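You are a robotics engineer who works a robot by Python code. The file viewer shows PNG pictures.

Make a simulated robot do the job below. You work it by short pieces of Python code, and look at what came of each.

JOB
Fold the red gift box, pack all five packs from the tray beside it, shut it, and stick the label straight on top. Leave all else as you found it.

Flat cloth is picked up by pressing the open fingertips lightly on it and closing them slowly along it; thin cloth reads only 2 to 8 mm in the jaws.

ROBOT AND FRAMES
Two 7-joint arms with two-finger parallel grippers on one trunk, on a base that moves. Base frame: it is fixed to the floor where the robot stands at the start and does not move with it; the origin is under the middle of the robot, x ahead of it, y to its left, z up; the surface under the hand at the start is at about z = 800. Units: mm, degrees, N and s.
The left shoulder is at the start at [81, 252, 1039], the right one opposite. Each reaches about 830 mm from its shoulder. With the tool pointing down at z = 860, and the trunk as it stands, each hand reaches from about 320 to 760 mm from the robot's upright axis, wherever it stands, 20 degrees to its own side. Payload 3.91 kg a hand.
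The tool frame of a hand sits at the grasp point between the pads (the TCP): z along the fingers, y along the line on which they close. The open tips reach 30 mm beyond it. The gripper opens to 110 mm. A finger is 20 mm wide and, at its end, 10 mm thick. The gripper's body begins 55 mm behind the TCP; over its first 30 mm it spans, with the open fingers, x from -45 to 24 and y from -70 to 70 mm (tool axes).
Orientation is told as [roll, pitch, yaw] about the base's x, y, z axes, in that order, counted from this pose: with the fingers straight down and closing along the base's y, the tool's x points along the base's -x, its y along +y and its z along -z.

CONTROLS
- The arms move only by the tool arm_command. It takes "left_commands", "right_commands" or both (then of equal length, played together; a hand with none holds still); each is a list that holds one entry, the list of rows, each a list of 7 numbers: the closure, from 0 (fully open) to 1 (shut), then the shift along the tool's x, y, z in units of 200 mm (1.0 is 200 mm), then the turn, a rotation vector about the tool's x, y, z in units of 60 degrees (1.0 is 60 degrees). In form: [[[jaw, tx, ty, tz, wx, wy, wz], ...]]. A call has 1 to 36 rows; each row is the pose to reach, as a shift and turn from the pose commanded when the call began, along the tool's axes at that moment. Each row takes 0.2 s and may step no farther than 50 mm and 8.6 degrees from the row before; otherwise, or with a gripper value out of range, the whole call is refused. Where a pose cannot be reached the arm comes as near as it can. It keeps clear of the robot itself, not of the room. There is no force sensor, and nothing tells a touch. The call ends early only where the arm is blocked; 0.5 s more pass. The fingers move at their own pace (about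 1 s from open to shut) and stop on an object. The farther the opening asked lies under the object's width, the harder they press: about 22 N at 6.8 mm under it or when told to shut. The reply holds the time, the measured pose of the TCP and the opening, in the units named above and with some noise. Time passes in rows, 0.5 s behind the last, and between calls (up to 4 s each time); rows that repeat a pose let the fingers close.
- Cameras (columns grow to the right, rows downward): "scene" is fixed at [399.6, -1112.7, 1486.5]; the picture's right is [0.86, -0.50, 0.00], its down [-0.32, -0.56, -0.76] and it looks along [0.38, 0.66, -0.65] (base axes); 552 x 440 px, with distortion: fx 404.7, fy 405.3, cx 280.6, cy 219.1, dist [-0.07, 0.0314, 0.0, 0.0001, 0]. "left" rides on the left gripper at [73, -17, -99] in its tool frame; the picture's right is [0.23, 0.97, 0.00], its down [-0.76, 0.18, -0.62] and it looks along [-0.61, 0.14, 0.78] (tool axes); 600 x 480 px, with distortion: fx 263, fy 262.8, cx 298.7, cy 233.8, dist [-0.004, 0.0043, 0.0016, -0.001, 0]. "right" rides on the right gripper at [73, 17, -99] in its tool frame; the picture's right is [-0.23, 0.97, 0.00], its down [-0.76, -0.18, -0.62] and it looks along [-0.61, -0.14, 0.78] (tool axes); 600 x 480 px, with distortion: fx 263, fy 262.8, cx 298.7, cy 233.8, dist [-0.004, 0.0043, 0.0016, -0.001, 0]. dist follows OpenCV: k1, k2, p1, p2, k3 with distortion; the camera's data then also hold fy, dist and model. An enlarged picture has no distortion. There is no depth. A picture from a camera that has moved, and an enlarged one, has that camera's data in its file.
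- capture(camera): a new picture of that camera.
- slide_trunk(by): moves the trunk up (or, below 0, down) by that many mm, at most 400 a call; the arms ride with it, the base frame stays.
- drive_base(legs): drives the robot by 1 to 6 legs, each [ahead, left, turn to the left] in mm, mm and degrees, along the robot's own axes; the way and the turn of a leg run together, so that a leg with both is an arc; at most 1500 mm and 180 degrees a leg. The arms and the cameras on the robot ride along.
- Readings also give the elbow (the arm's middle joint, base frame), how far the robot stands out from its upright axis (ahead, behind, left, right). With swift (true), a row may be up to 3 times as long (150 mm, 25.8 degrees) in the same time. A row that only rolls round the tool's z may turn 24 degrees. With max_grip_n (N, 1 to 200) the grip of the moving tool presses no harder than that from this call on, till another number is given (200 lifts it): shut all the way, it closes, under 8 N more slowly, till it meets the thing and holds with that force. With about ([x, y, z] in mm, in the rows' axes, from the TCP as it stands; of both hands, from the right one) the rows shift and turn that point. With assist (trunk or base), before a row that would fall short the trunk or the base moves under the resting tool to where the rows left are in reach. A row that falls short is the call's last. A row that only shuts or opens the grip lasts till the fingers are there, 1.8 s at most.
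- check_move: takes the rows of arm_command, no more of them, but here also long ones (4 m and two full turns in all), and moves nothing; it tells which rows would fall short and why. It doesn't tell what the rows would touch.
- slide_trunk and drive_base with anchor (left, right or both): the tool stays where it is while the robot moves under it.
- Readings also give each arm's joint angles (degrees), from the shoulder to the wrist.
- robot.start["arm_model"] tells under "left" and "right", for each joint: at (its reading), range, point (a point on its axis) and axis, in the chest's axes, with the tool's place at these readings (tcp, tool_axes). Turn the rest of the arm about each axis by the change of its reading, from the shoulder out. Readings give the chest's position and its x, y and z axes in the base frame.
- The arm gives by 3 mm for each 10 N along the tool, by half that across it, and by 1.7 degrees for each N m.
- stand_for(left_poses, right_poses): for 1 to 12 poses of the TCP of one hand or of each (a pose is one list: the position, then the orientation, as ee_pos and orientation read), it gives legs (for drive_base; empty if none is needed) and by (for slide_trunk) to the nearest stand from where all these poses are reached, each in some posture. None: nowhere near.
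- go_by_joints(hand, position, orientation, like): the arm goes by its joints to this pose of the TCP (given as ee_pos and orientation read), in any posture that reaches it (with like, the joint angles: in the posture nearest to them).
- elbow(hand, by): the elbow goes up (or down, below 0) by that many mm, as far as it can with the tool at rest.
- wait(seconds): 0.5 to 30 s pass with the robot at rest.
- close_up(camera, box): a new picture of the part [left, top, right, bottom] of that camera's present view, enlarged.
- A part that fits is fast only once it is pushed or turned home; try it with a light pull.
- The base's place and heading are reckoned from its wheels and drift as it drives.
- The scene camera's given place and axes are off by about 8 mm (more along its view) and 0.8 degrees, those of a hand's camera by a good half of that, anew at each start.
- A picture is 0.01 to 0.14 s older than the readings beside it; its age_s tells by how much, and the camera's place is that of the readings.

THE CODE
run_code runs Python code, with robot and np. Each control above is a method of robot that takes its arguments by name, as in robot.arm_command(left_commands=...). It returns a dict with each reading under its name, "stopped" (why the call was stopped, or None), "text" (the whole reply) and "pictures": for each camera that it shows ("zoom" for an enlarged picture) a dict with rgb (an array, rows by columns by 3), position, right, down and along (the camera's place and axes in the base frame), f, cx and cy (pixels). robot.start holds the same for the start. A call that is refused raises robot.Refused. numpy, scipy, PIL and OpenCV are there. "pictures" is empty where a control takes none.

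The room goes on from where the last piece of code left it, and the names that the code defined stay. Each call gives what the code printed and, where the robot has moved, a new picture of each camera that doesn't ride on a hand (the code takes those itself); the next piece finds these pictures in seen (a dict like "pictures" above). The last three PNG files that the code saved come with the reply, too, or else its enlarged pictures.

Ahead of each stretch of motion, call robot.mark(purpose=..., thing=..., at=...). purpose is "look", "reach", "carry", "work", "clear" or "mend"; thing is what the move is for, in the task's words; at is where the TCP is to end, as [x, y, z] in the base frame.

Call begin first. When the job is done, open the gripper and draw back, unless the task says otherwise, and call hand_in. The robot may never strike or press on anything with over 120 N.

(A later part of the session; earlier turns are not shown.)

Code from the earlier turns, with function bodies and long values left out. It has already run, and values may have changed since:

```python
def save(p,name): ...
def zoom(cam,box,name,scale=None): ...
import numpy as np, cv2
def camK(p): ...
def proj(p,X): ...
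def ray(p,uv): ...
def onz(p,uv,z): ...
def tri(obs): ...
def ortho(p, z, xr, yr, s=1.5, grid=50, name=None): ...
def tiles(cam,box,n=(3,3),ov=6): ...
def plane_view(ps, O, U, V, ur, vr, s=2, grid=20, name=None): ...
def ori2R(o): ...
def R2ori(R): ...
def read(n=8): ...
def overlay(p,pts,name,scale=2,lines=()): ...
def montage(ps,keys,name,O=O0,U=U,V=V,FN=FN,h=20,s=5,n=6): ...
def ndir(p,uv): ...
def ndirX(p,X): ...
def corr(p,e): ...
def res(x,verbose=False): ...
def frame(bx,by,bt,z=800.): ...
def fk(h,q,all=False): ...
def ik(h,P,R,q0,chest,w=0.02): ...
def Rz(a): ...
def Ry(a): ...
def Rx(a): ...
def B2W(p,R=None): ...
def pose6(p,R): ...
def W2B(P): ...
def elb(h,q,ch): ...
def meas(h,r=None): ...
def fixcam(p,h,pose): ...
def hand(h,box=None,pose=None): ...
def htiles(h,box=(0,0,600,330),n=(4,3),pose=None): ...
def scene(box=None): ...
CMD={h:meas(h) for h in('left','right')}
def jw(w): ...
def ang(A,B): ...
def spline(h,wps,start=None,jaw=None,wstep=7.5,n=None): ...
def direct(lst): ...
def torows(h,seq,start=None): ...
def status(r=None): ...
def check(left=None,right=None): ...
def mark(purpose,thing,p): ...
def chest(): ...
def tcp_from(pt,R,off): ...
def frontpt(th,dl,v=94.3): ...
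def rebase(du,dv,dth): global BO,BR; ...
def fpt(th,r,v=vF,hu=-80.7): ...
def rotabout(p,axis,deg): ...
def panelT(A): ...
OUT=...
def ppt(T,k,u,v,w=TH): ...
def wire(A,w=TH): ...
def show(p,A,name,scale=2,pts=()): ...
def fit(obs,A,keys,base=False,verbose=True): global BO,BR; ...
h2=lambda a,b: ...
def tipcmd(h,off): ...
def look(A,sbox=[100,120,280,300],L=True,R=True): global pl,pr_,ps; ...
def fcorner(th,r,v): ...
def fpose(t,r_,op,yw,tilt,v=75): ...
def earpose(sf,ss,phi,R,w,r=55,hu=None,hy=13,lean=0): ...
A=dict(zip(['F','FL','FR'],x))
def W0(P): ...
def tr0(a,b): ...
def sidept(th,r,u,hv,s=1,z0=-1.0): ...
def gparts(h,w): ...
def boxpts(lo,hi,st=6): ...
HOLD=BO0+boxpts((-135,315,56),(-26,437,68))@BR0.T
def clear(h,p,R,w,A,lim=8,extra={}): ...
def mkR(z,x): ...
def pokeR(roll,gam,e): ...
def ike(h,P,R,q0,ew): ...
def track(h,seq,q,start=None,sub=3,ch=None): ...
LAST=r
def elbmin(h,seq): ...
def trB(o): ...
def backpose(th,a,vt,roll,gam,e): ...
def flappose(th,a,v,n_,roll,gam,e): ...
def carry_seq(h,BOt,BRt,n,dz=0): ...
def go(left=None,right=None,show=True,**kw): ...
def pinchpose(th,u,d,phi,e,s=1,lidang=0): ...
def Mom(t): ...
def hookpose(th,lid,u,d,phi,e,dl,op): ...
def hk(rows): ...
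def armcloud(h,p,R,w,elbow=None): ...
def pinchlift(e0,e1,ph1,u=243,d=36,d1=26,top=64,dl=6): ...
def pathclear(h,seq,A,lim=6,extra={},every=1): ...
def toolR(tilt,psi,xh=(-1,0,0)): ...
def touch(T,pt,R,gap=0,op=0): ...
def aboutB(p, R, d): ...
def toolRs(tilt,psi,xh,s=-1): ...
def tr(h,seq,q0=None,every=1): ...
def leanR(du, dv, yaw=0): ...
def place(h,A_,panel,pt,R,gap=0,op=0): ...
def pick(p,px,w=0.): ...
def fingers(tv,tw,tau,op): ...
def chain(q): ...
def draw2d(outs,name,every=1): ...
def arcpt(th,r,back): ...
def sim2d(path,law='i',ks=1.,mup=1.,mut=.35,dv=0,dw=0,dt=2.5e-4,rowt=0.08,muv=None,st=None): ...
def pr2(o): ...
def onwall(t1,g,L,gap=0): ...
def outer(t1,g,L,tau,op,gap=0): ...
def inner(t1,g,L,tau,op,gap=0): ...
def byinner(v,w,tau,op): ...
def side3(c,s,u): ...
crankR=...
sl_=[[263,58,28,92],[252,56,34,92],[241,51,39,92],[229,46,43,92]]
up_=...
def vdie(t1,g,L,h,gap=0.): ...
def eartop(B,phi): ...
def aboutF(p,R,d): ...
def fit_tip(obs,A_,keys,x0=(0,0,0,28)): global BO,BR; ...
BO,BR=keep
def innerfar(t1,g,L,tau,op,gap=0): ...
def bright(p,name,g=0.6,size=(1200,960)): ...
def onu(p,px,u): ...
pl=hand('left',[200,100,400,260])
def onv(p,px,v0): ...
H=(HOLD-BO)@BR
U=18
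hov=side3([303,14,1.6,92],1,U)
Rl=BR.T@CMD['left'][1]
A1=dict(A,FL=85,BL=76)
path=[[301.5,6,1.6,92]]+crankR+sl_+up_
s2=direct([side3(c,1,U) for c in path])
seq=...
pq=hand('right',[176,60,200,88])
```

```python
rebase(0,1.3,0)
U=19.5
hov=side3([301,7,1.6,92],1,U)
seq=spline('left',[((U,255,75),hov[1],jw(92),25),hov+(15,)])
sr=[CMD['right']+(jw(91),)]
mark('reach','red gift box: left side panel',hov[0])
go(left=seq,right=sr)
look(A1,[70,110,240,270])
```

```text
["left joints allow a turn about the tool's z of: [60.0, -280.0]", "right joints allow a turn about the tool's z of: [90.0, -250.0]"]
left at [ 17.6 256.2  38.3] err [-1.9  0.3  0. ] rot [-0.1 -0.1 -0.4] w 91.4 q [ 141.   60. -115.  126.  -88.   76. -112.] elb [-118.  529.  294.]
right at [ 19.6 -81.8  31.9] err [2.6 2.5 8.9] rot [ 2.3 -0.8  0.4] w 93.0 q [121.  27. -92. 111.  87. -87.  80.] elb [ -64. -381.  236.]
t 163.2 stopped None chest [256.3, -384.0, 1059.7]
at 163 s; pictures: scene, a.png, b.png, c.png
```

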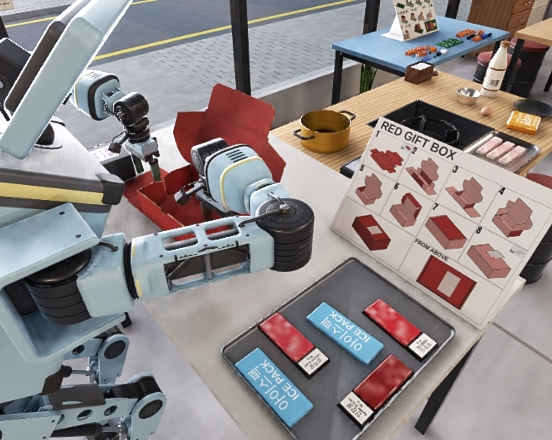

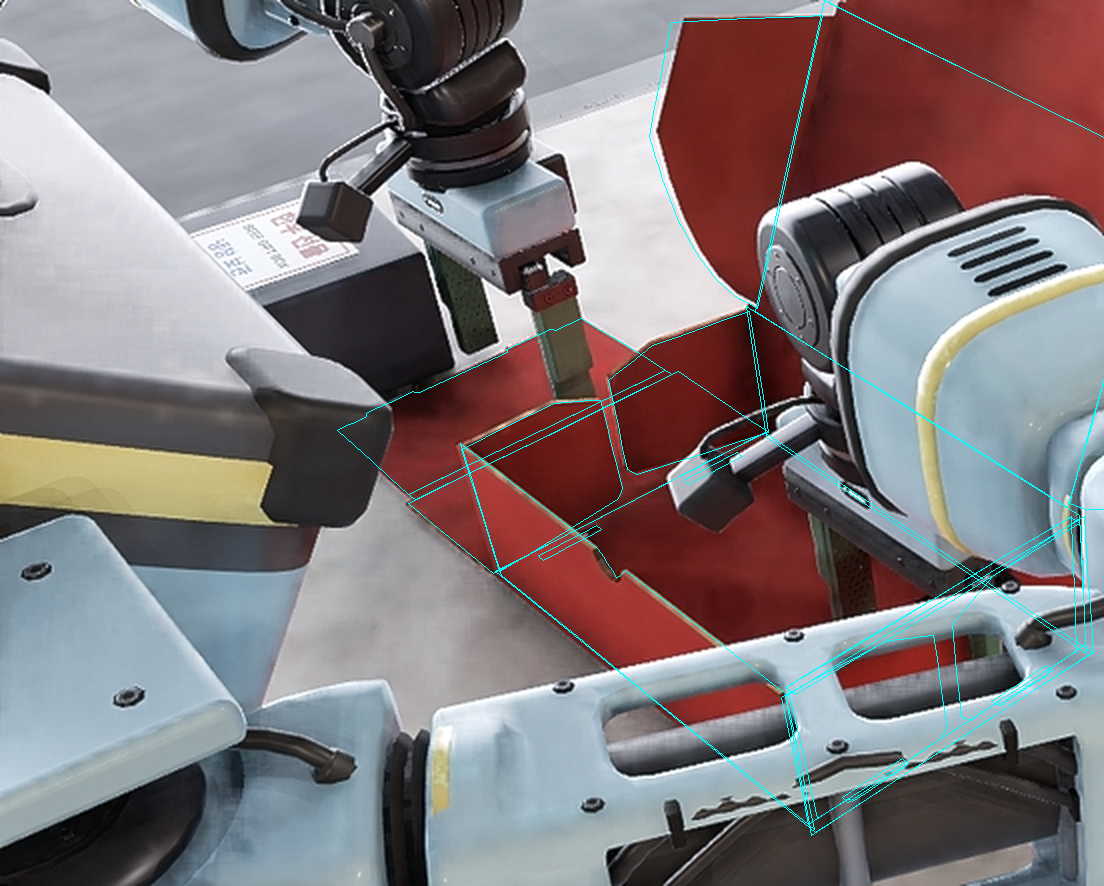

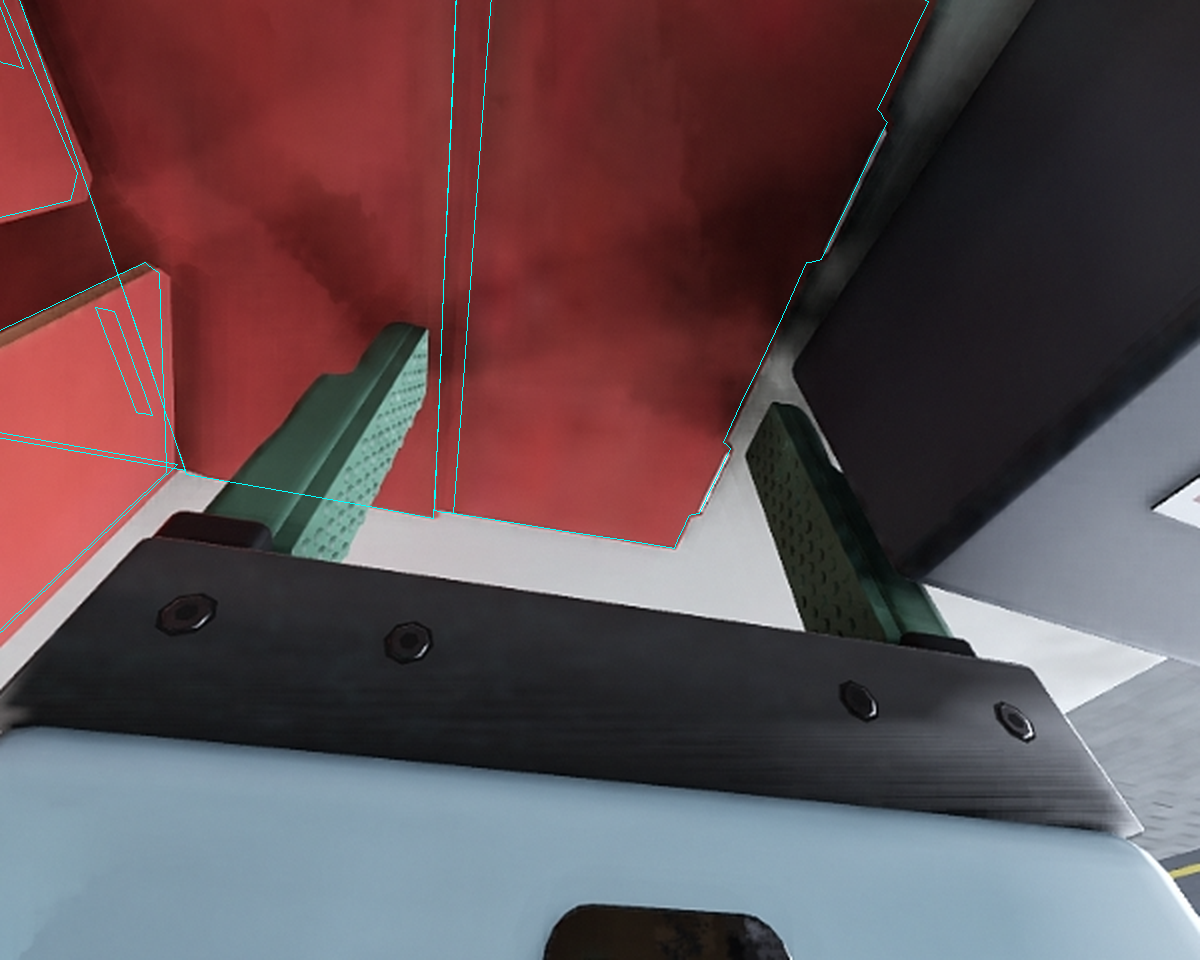

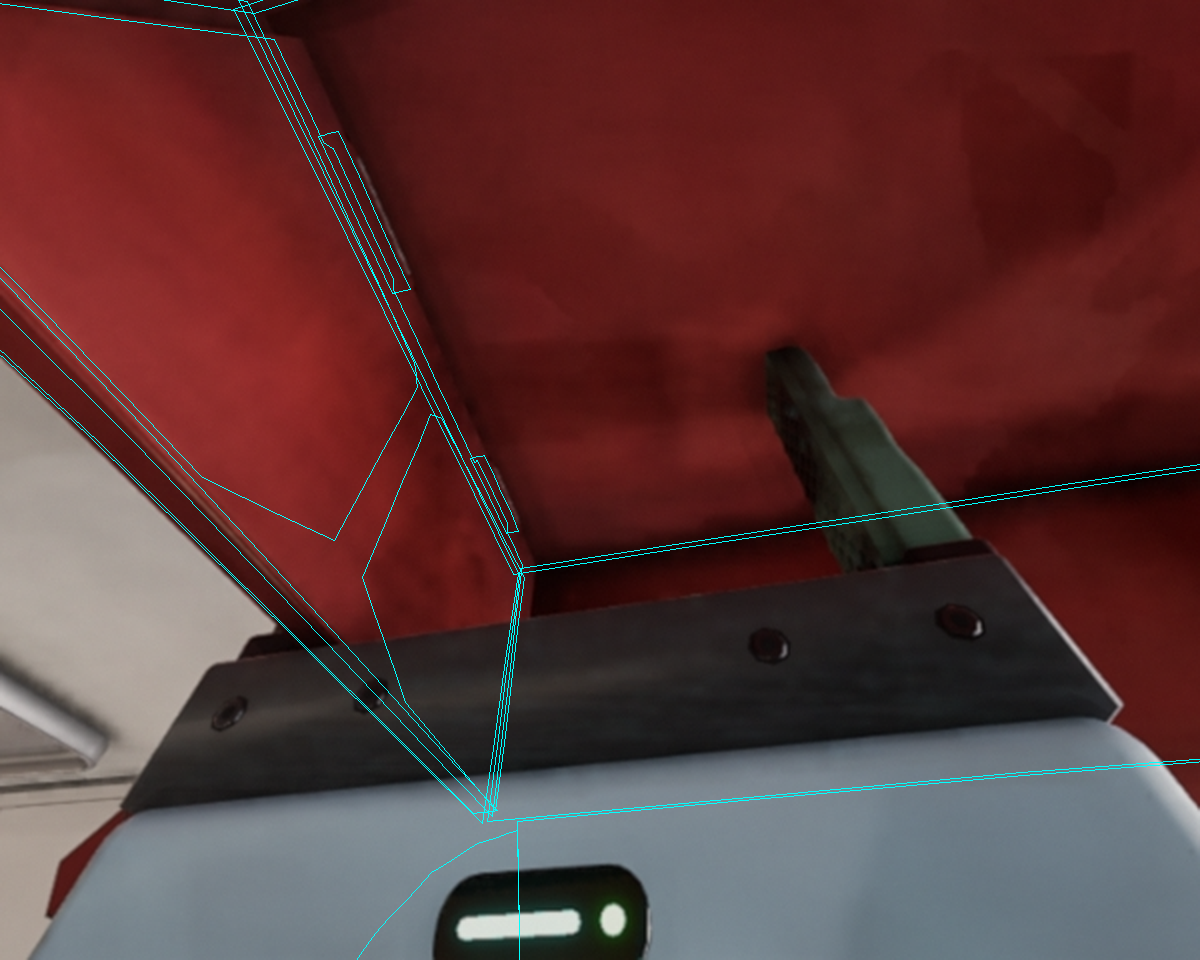

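```python
seq=direct([side3(c,1,U) for c in crankR])
mark('work','red gift box: fold the left inner wall up',side3(crankR[-1],1,U)[0])
go(left=seq)
A1.update(L=0,iL=41)
look(A1,[70,110,240,270],R=False)
```

```text
["left joints allow a turn about the tool's z of: [50.0, -300.0]"]
left at [ 19.1 239.7  93.2] err [-0.4  1.4  0.6] rot [ 0.1 -0.  -0.2] w 91.4 q [ 141.   68. -107.  125.  -74.   68. -123.] elb [-155.  556.  292.]
right at [ 18.6 -82.6  32.3] err [1.6 1.7 9.3] rot [ 2.2 -0.7  0.2] w 93.1 q [121.  27. -93. 111.  86. -87.  80.] elb [ -67. -379.  240.]
t 165.7 stopped None chest [254.5, -384.7, 1063.2]
at 166 s; pictures: scene, a.png, b.png
```

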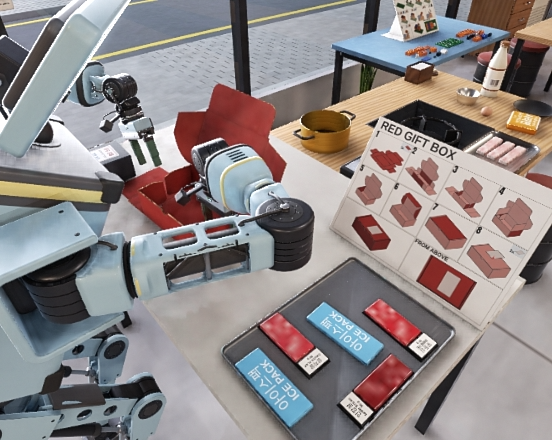

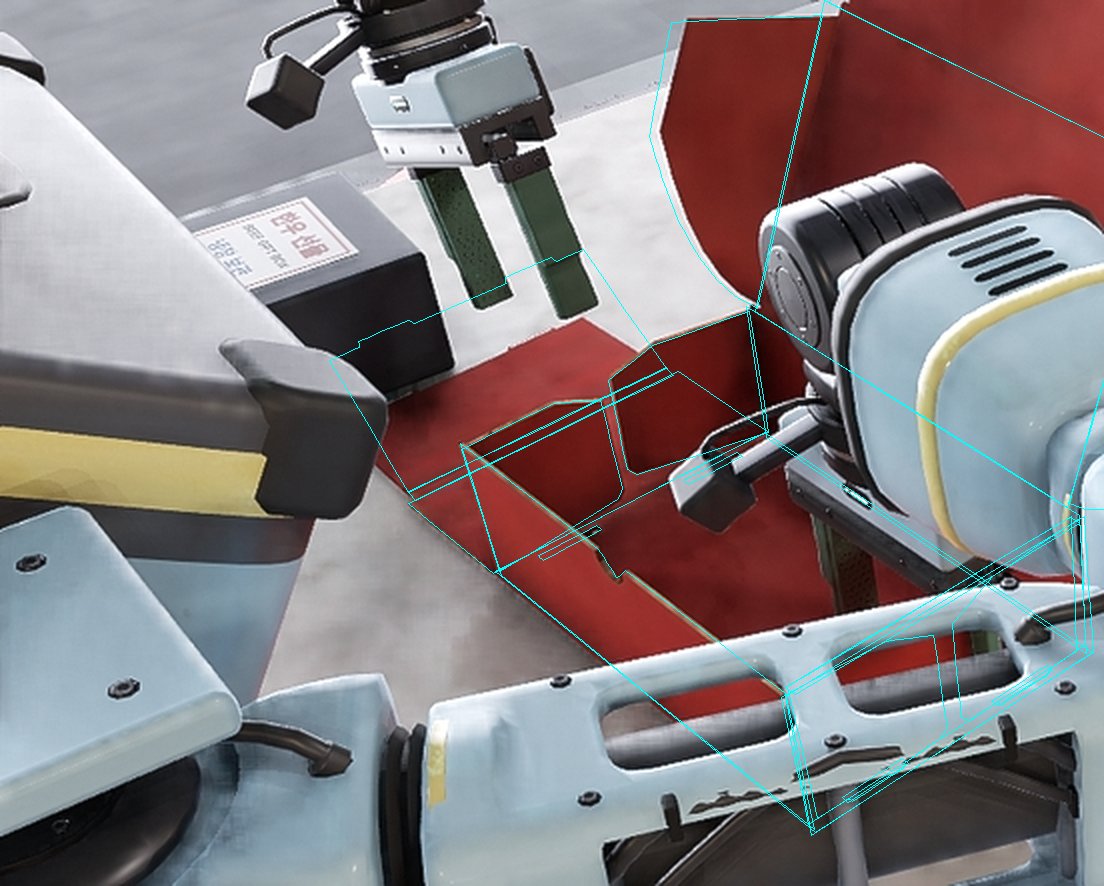

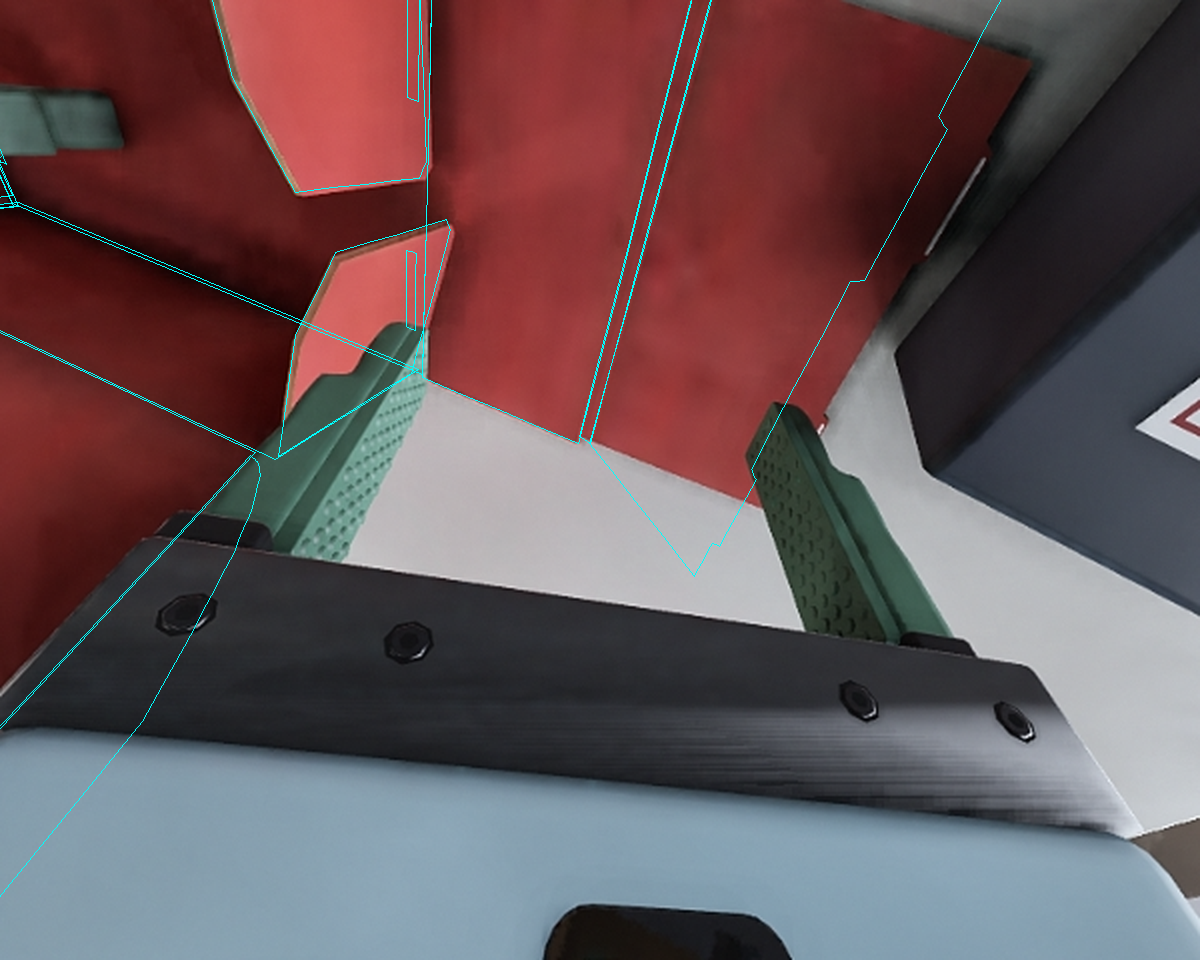

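```python
A1.update(L=0,iL=0)
for px in [(1031,60),(986,150),(826,414),(579,443),(427,379)]: print(px,pick(pl,h2(*px),2.4).round(1))
print(fingers(300,0,0,92))
print(W2B(pl['position']))
for k in sorted(globals()):
    v=globals()[k]
    if isinstance(v,list) and len(v)>1 and isinstance(v[0],(list,tuple)) and len(v[0])==4 and all(isinstance(x,(int,float,np.floating)) for x in v[0]): print(k,np.round(np.array(v,float),1).tolist()[:14])
```

```text
(1031, 60) [-75.7 295.1   2.4]
(986, 150) [-57.1 297.    2.4]
(826, 414) [ 27.5 296.3   2.4]
(579, 443) [ 82.6 210.2   2.4]
(427, 379) [ 82.7 131.1   2.4]
(array([[300.,   0.],
       [310.,   0.],
       [310.,  25.],
       [316.,  25.],
       [316.,  50.],
       [320.,  50.],
       [320.,  85.],
       [300.,  85.]]), array([[208.,  85.],
       [188.,  85.],
       [188.,  50.],
       [192.,  50.],
       [192.,  25.],
       [198.,  25.],
       [198.,   0.],
       [208.,   0.]]), array([[188.,  86.],
       [320.,  86.],
       [320., 135.],
       [188., 135.]]))
[-54.37 257.68 188.53]
bk [[137.3, 69.0, 12.5, 71.2], [138.5, 75.7, 18.0, 76.0], [158.2, 88.8, 20.0, 82.0], [182.9, 98.2, 21.0, 82.0], [214.5, 101.4, 22.0, 82.0], [248.0, 96.1, 23.0, 82.0], [277.8, 82.9, 24.0, 82.0], [303.6, 70.6, 24.0, 82.0]]
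boxes [[140.0, 200.0, 240.0, 280.0], [380.0, 160.0, 480.0, 240.0]]
crank [[301.0, 3.0, 1.5, 92.0], [300.0, -1.0, 1.5, 92.0], [295.5, -1.0, 1.5, 92.0], [292.0, -1.0, 1.5, 92.0], [292.0, 3.0, -1.0, 92.0], [290.4, 12.6, 1.0, 92.0], [286.8, 25.6, 6.0, 92.0], [280.4, 39.0, 13.0, 92.0], [271.3, 48.7, 21.0, 92.0]]
crankR [[300.0, -1.2, 1.8, 92.0], [294.5, -1.2, 1.8, 92.0], [290.0, -1.2, 1.8, 92.0], [290.0, -1.0, 1.7, 92.0], [290.0, 2.6, -0.7, 92.0], [288.9, 10.9, 1.0, 92.0], [285.5, 23.8, 6.0, 92.0], [279.6, 36.9, 13.0, 92.0], [270.5, 48.1, 21.0, 92.0]]
cs [[303.0, 3.0, 1.5, 92.0], [302.0, -1.2, 1.8, 92.0], [296.5, -1.2, 1.8, 92.0], [292.0, -1.2, 1.8, 92.0], [292.0, -1.0, 1.7, 92.0], [292.0, 2.6, -0.7, 92.0], [290.9, 10.9, 1.0, 92.0], [287.5, 23.8, 6.0, 92.0], [281.6, 36.9, 13.0, 92.0], [272.5, 48.1, 21.0, 92.0]]
hand_ [[102.9, 85.9, 29.0, 44.0], [110.3, 83.0, 21.0, 46.0], [121.9, 80.9, 13.0, 52.0], [136.6, 83.1, 5.0, 62.0], [156.7, 86.7, 0.0, 80.0], [171.7, 83.1, 0.0, 95.0], [172.7, 69.1, 3.0, 95.0], [158.4, 58.9, 4.0, 80.0], [138.5, 48.8, 3.0, 58.0], [126.9, 34.8, 2.0, 40.0], [124.4, 21.8, 1.0, 26.0], [125.1, 14.0, 0.0, 14.0]]
over [[261.0, 58.0, 29.0, 92.0], [246.0, 56.0, 37.0, 92.0], [228.0, 54.0, 42.0, 92.0], [207.0, 66.0, 45.0, 92.0], [182.0, 86.0, 47.0, 92.0], [155.0, 102.0, 48.0, 92.0], [129.0, 109.0, 49.0, 92.0], [107.0, 109.0, 49.0, 92.0], [93.0, 105.0, 48.0, 92.0]]
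p2 [[281.1, 81.8, 24.0, 82.0], [257.3, 92.3, 23.0, 82.0], [232.2, 98.7, 21.0, 82.0], [207.4, 99.6, 19.0, 82.0], [188.5, 96.3, 17.0, 82.0], [174.0, 88.1, 16.0, 82.0], [151.6, 71.8, 21.2, 70.9]]
p3 [[138.7, 67.2, 17.1, 61.6], [132.8, 59.6, 14.0, 56.7], [131.0, 51.6, 10.6, 53.0], [130.3, 43.7, 7.4, 48.0]]
p4 [[130.2, 37.0, 4.5, 38.0], [130.0, 31.0, 2.5, 29.0], [129.8, 27.0, 1.0, 20.0], [129.7, 25.0, 0.0, 12.0]]
path [[301.5, 6.0, 1.6, 92.0], [300.0, -1.2, 1.8, 92.0], [294.5, -1.2, 1.8, 92.0], [290.0, -1.2, 1.8, 92.0], [290.0, -1.0, 1.7, 92.0], [290.0, 2.6, -0.7, 92.0], [288.9, 10.9, 1.0, 92.0], [285.5, 23.8, 6.0, 92.0], [279.6, 36.9, 13.0, 92.0], [270.5, 48.1, 21.0, 92.0], [263.0, 58.0, 28.0, 92.0], [252.0, 56.0, 34.0, 92.0], [241.0, 51.0, 39.0, 92.0], [229.0, 46.0, 43.0, 92.0]]
pre_ [[89.3, 106.2, 38.5, 74.0], [89.3, 106.2, 38.0, 55.0], [89.3, 106.2, 35.0, 17.0], [91.1, 104.8, 20.0, 14.0], [122.3, 95.6, 14.0, 47.0], [151.3, 82.2, 15.0, 79.0], [138.5, 75.7, 18.0, 76.0], [158.2, 88.8, 20.0, 82.0], [182.9, 98.2, 21.0, 82.0], [214.5, 101.4, 22.0, 82.0], [248.0, 96.1, 23.0, 82.0], [277.8, 82.9, 24.0, 82.0], [303.6, 70.6, 24.0, 82.0]]
sl_ [[263.0, 58.0, 28.0, 92.0], [252.0, 56.0, 34.0, 92.0], [241.0, 51.0, 39.0, 92.0], [229.0, 46.0, 43.0, 92.0]]
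swap [[89.3, 106.2, 38.5, 74.0], [89.3, 106.2, 38.0, 55.0], [89.3, 106.2, 37.0, 36.0], [89.3, 106.2, 35.0, 17.0], [92.6, 107.2, 27.5, 14.0], [91.1, 104.8, 20.0, 14.0], [106.1, 100.1, 15.0, 30.0], [122.3, 95.6, 14.0, 47.0], [138.4, 90.7, 14.0, 64.0], [151.3, 82.2, 15.0, 79.0], [147.1, 73.9, 14.2, 76.8], [137.1, 66.8, 12.8, 66.6], [132.2, 59.7, 11.6, 60.9]]
up_ [[225.6, 58.3, 44.0, 92.0], [211.6, 77.3, 45.0, 92.0], [191.5, 95.2, 45.0, 92.0], [165.8, 108.6, 45.0, 92.0], [139.3, 114.9, 44.0, 92.0], [114.8, 114.4, 42.0, 92.0], [98.1, 110.3, 40.0, 92.0], [89.3, 106.2, 39.0, 92.0]]
at 166 s; pictures: none, as the robot has not moved
```

```python
c0=[301.5,8,1.8,92]
seq=spline('left',[side3([296,34,10,92],1,U)+(25,),side3(c0,1,U)+(16,)])+direct([side3(c,1,U) for c in [[301,-1.0,2,92],[300,-1.8,2,92],[294.5,-1.8,2,92],[289.5,-1.8,2,92]]])
print(pathclear('left',seq,A1,6))
mark('mend','red gift box: take the left panel edge again',side3([289.5,-1.8,2,92],1,U)[0])
go(left=seq)
P,R=meas('left'); print('tips',[W2B(P+R@np.array([0,s*LAST['left_width']/2,30])).round(1) for s in(1,-1)])
look(A1,[110,140,170,190],R=False)
pzl=hand('left',[340,170,440,260]); bright(pzl,'c.png',0.6)
```

```text
{'tip/table': (-2.1, 5), 'tip/iL': (-4.4, 7), 'tip/L': (-1.0, 7), 'tip/sL': (0.2, 4), 'clamp/holder': (3.4, 5)}
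["left joints allow a turn about the tool's z of: [60.0, -280.0]"]
left at [ 18.9 249.3  32.1] err [-0.6  4.8  2.3] rot [ 0.3 -0.1  0. ] w 93.0 q [ 138.   59. -114.  126.  -89.   75. -110.] elb [-112.  525.  290.]
right at [ 18.6 -82.6  32.3] err [1.6 1.7 9.3] rot [ 2.2 -0.7  0.2] w 93.1 q [121.  27. -92. 111.  86. -87.  80.] elb [ -65. -382.  240.]
t 167.6 stopped None chest [254.1, -383.5, 1061.6]
tips [array([ 19. , 294.9,   0.7]), array([ 19. , 202. ,   3.5])]
at 168 s; pictures: scene, a.png, b.png, c.png
```

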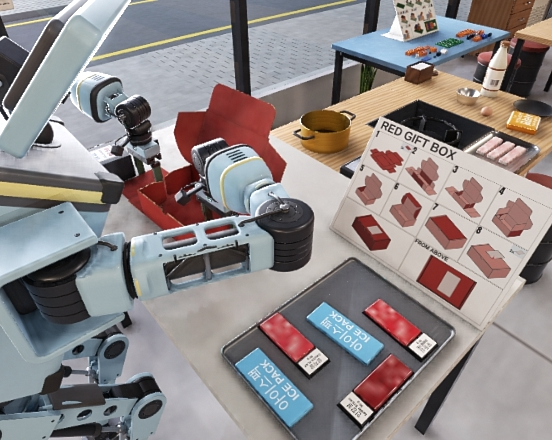

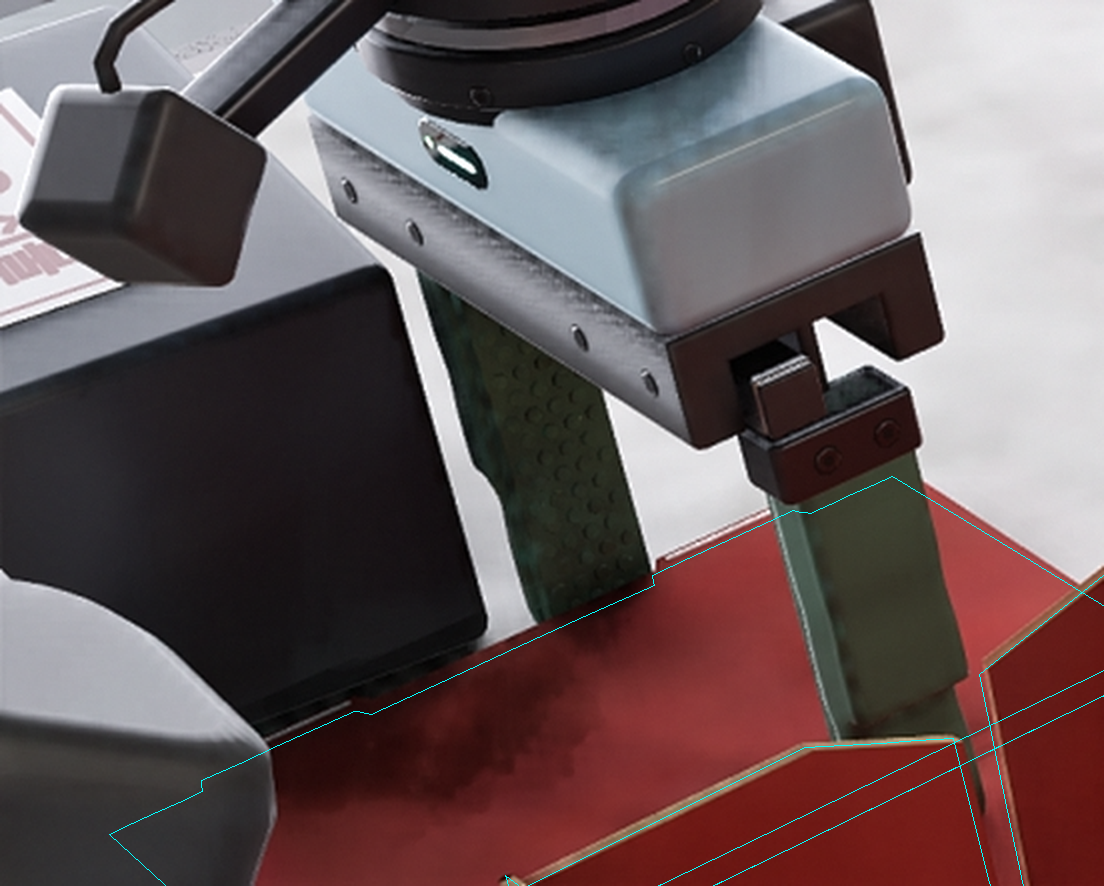

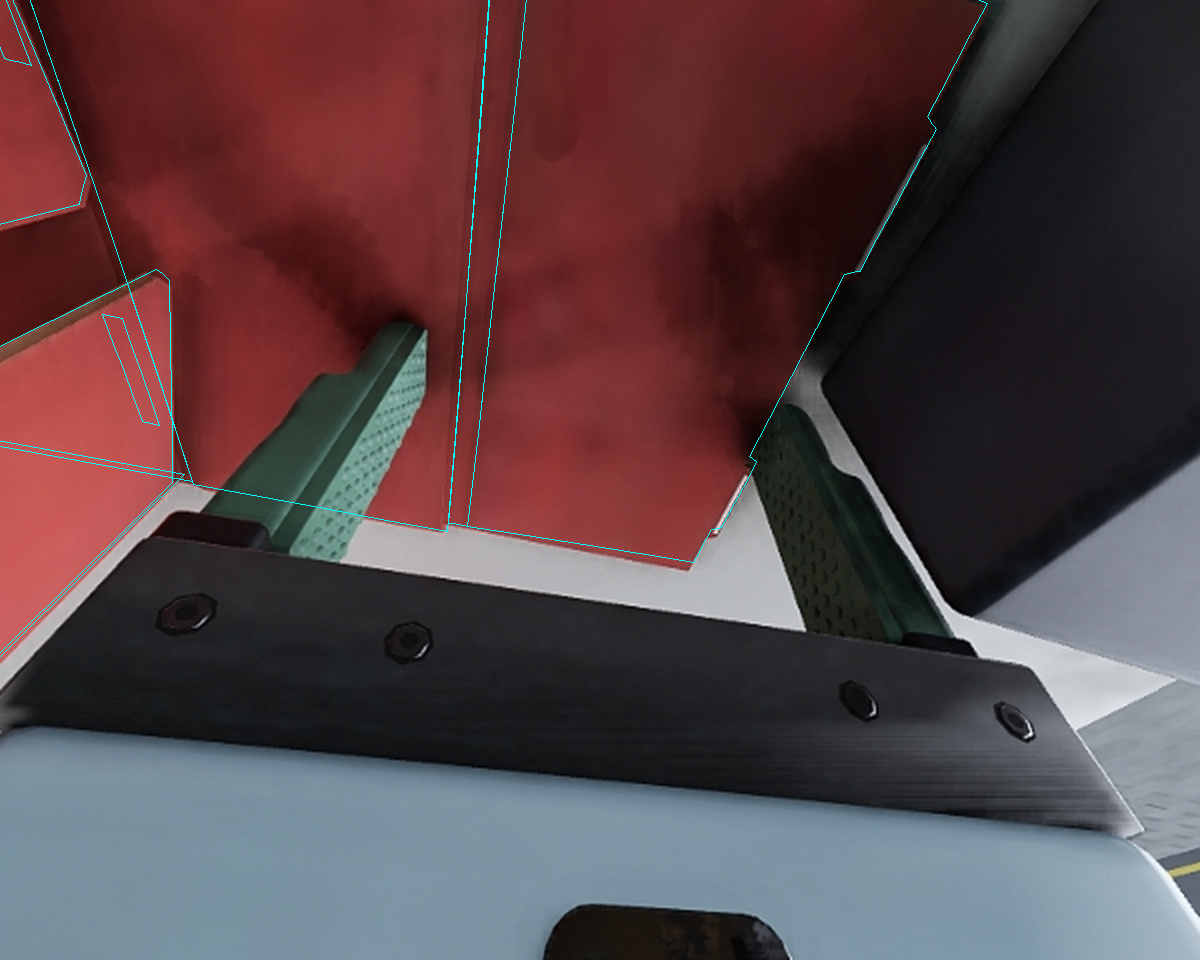

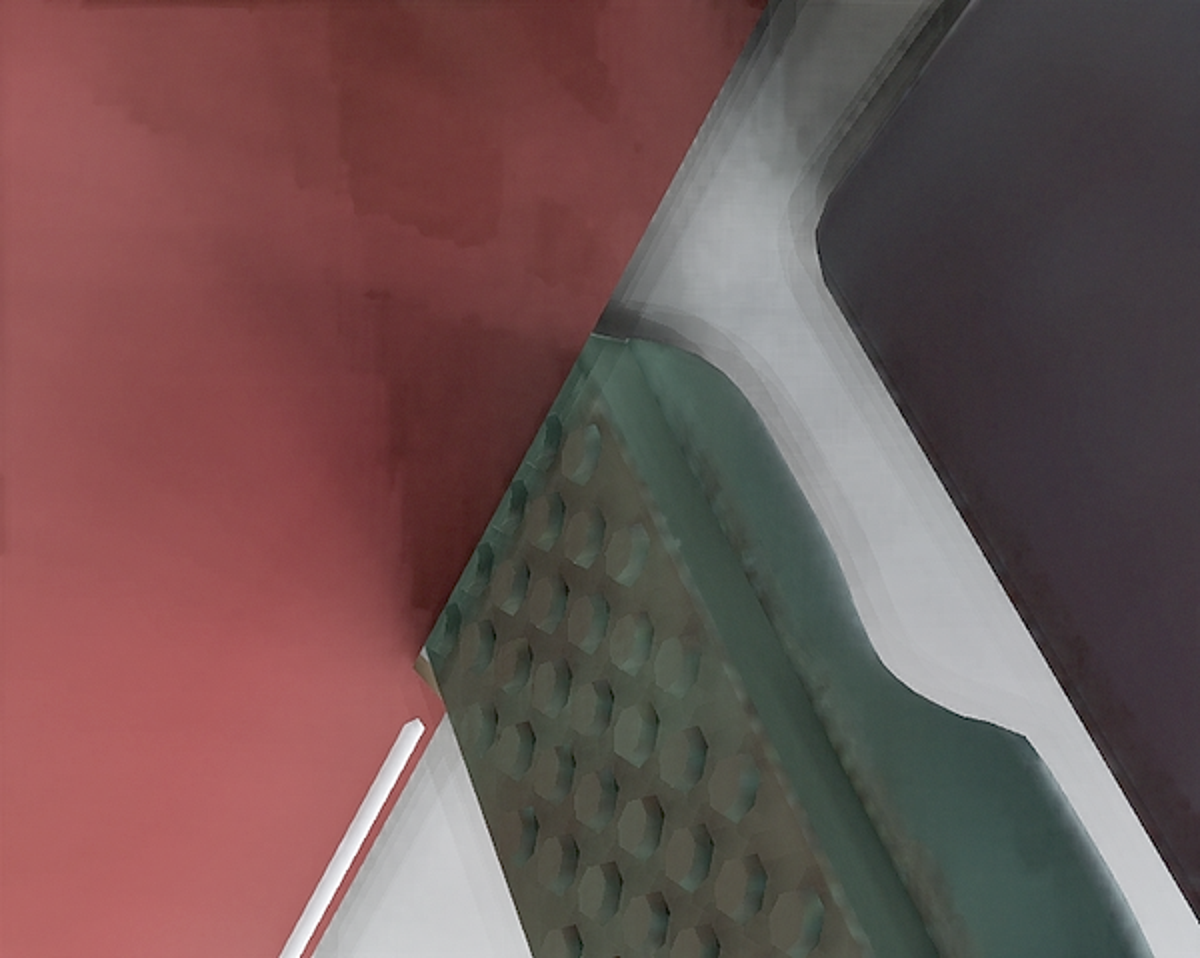

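```python
cA=[[289.5,2.2,-0.7,92],[288.4,9,0,92],[286.0,18,2,92],[282.0,28,6,92]]
mark('work','red gift box: fold the left inner wall up',side3(cA[-1],1,U)[0])
go(left=direct([side3(c,1,U) for c in cA]))
P,R=meas('left'); print('tips',[W2B(P+R@np.array([0,s*LAST['left_width']/2,30])).round(1) for s in(1,-1)])
A1.update(L=0,iL=23)
look(A1,[110,130,180,200],R=False)
pzl=hand('left',[340,170,440,260]); bright(pzl,'c.png',0.6)
```

```text
["left joints allow a turn about the tool's z of: [60.0, -280.0]"]
left at [ 19.7 243.9  63.8] err [0.2 4.5 1.2] rot [ 1.2 -0.  -0.1] w 93.7 q [ 141.   60. -110.  126.  -84.   77. -112.] elb [-122.  530.  295.]
right at [ 18.7 -82.8  32.3] err [1.7 1.5 9.3] rot [ 2.2 -0.6  0.1] w 93.0 q [121.  27. -92. 111.  86. -87.  80.] elb [ -65. -382.  240.]
t 168.8 stopped None chest [254.2, -383.5, 1061.6]
tips [array([ 19.8, 288.1,  30. ]), array([ 19.7, 194.7,  37.8])]
at 169 s; pictures: scene, a.png, b.png, c.png
```

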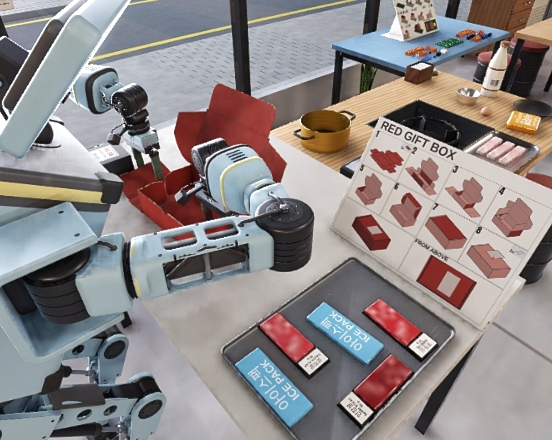

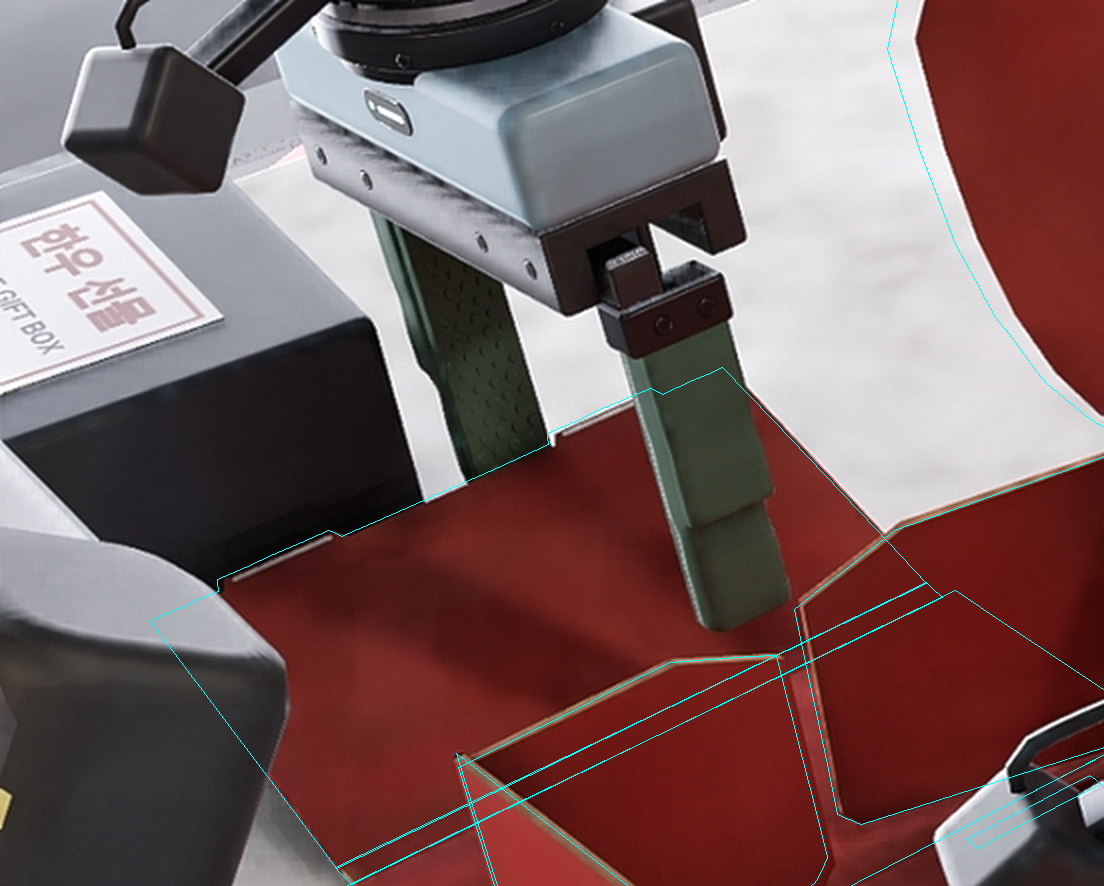

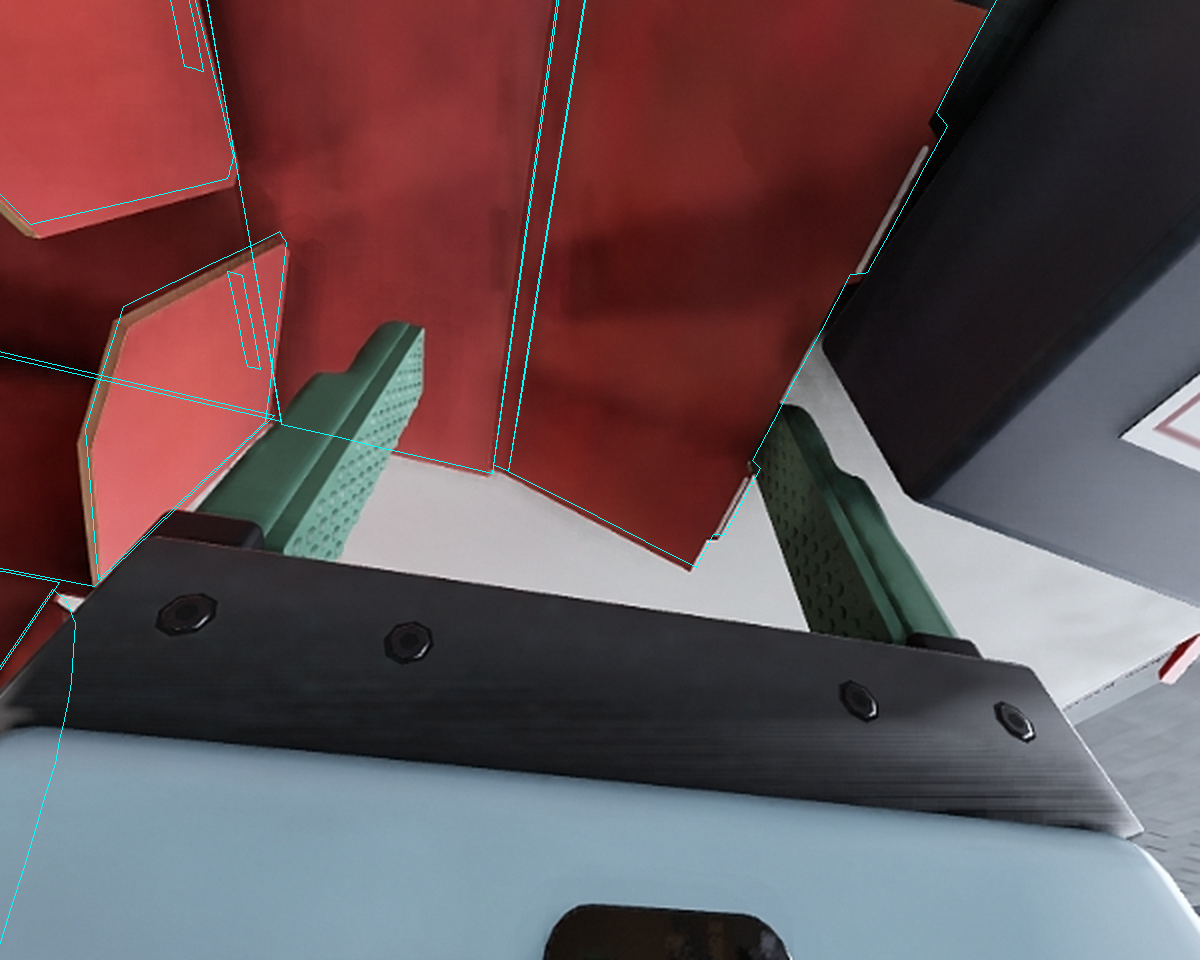

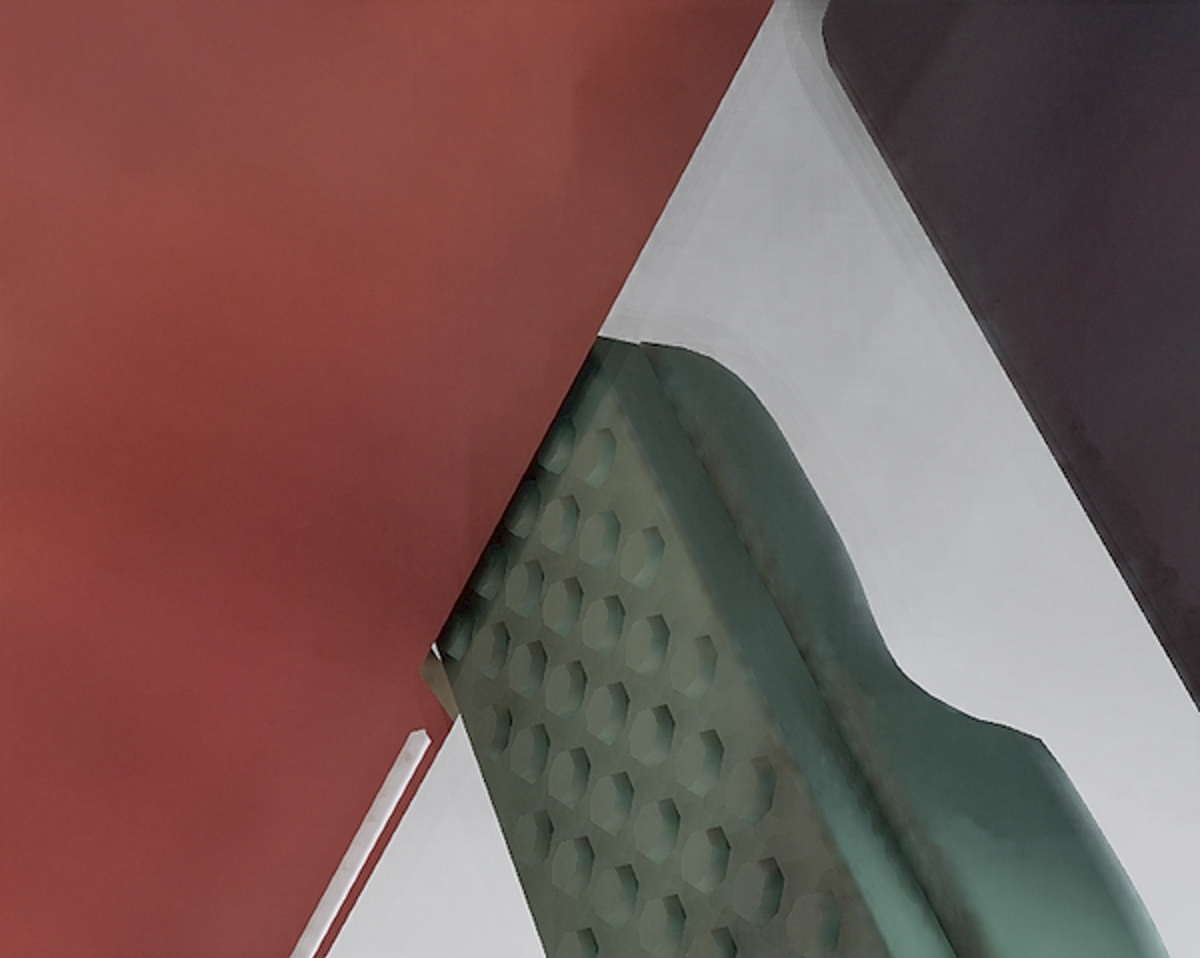

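```python
cB=[[277.0,38.5,13,92],[269.5,48.3,21,92]]+sl_
mark('work','red gift box: fold the left inner wall up',side3(cB[-1],1,U)[0])
go(left=direct([side3(c,1,U) for c in cB]))
def tips(h):
    P,R=meas(h); return [W2B(P+R@np.array([0,s*LAST[h+'_width']/2,30])).round(1) for s in(1,-1)]
print(tips('left'))
A1.update(L=5,iL=65)
look(A1,[100,110,200,210],R=False)
```

```text
["left joints allow a turn about the tool's z of: [30.0, -320.0]"]
left at [ 20.5 216.8 101.2] err [1.  1.  1.9] rot [0.3 0.  0. ] w 91.9 q [ 129.   75. -101.  124.  -60.   53. -138.] elb [-186.  575.  264.]
right at [ 18.8 -82.9  32.3] err [1.8 1.4 9.3] rot [ 2.2 -0.6  0.1] w 93.0 q [120.  27. -93. 111.  86. -87.  80.] elb [ -66. -381.  238.]
t 170.4 stopped None chest [254.6, -385.2, 1066.3]
[array([ 20.5, 230.3,  48. ]), array([ 20.5, 162.7, 110.3])]
at 170 s; pictures: scene, a.png, b.png
```

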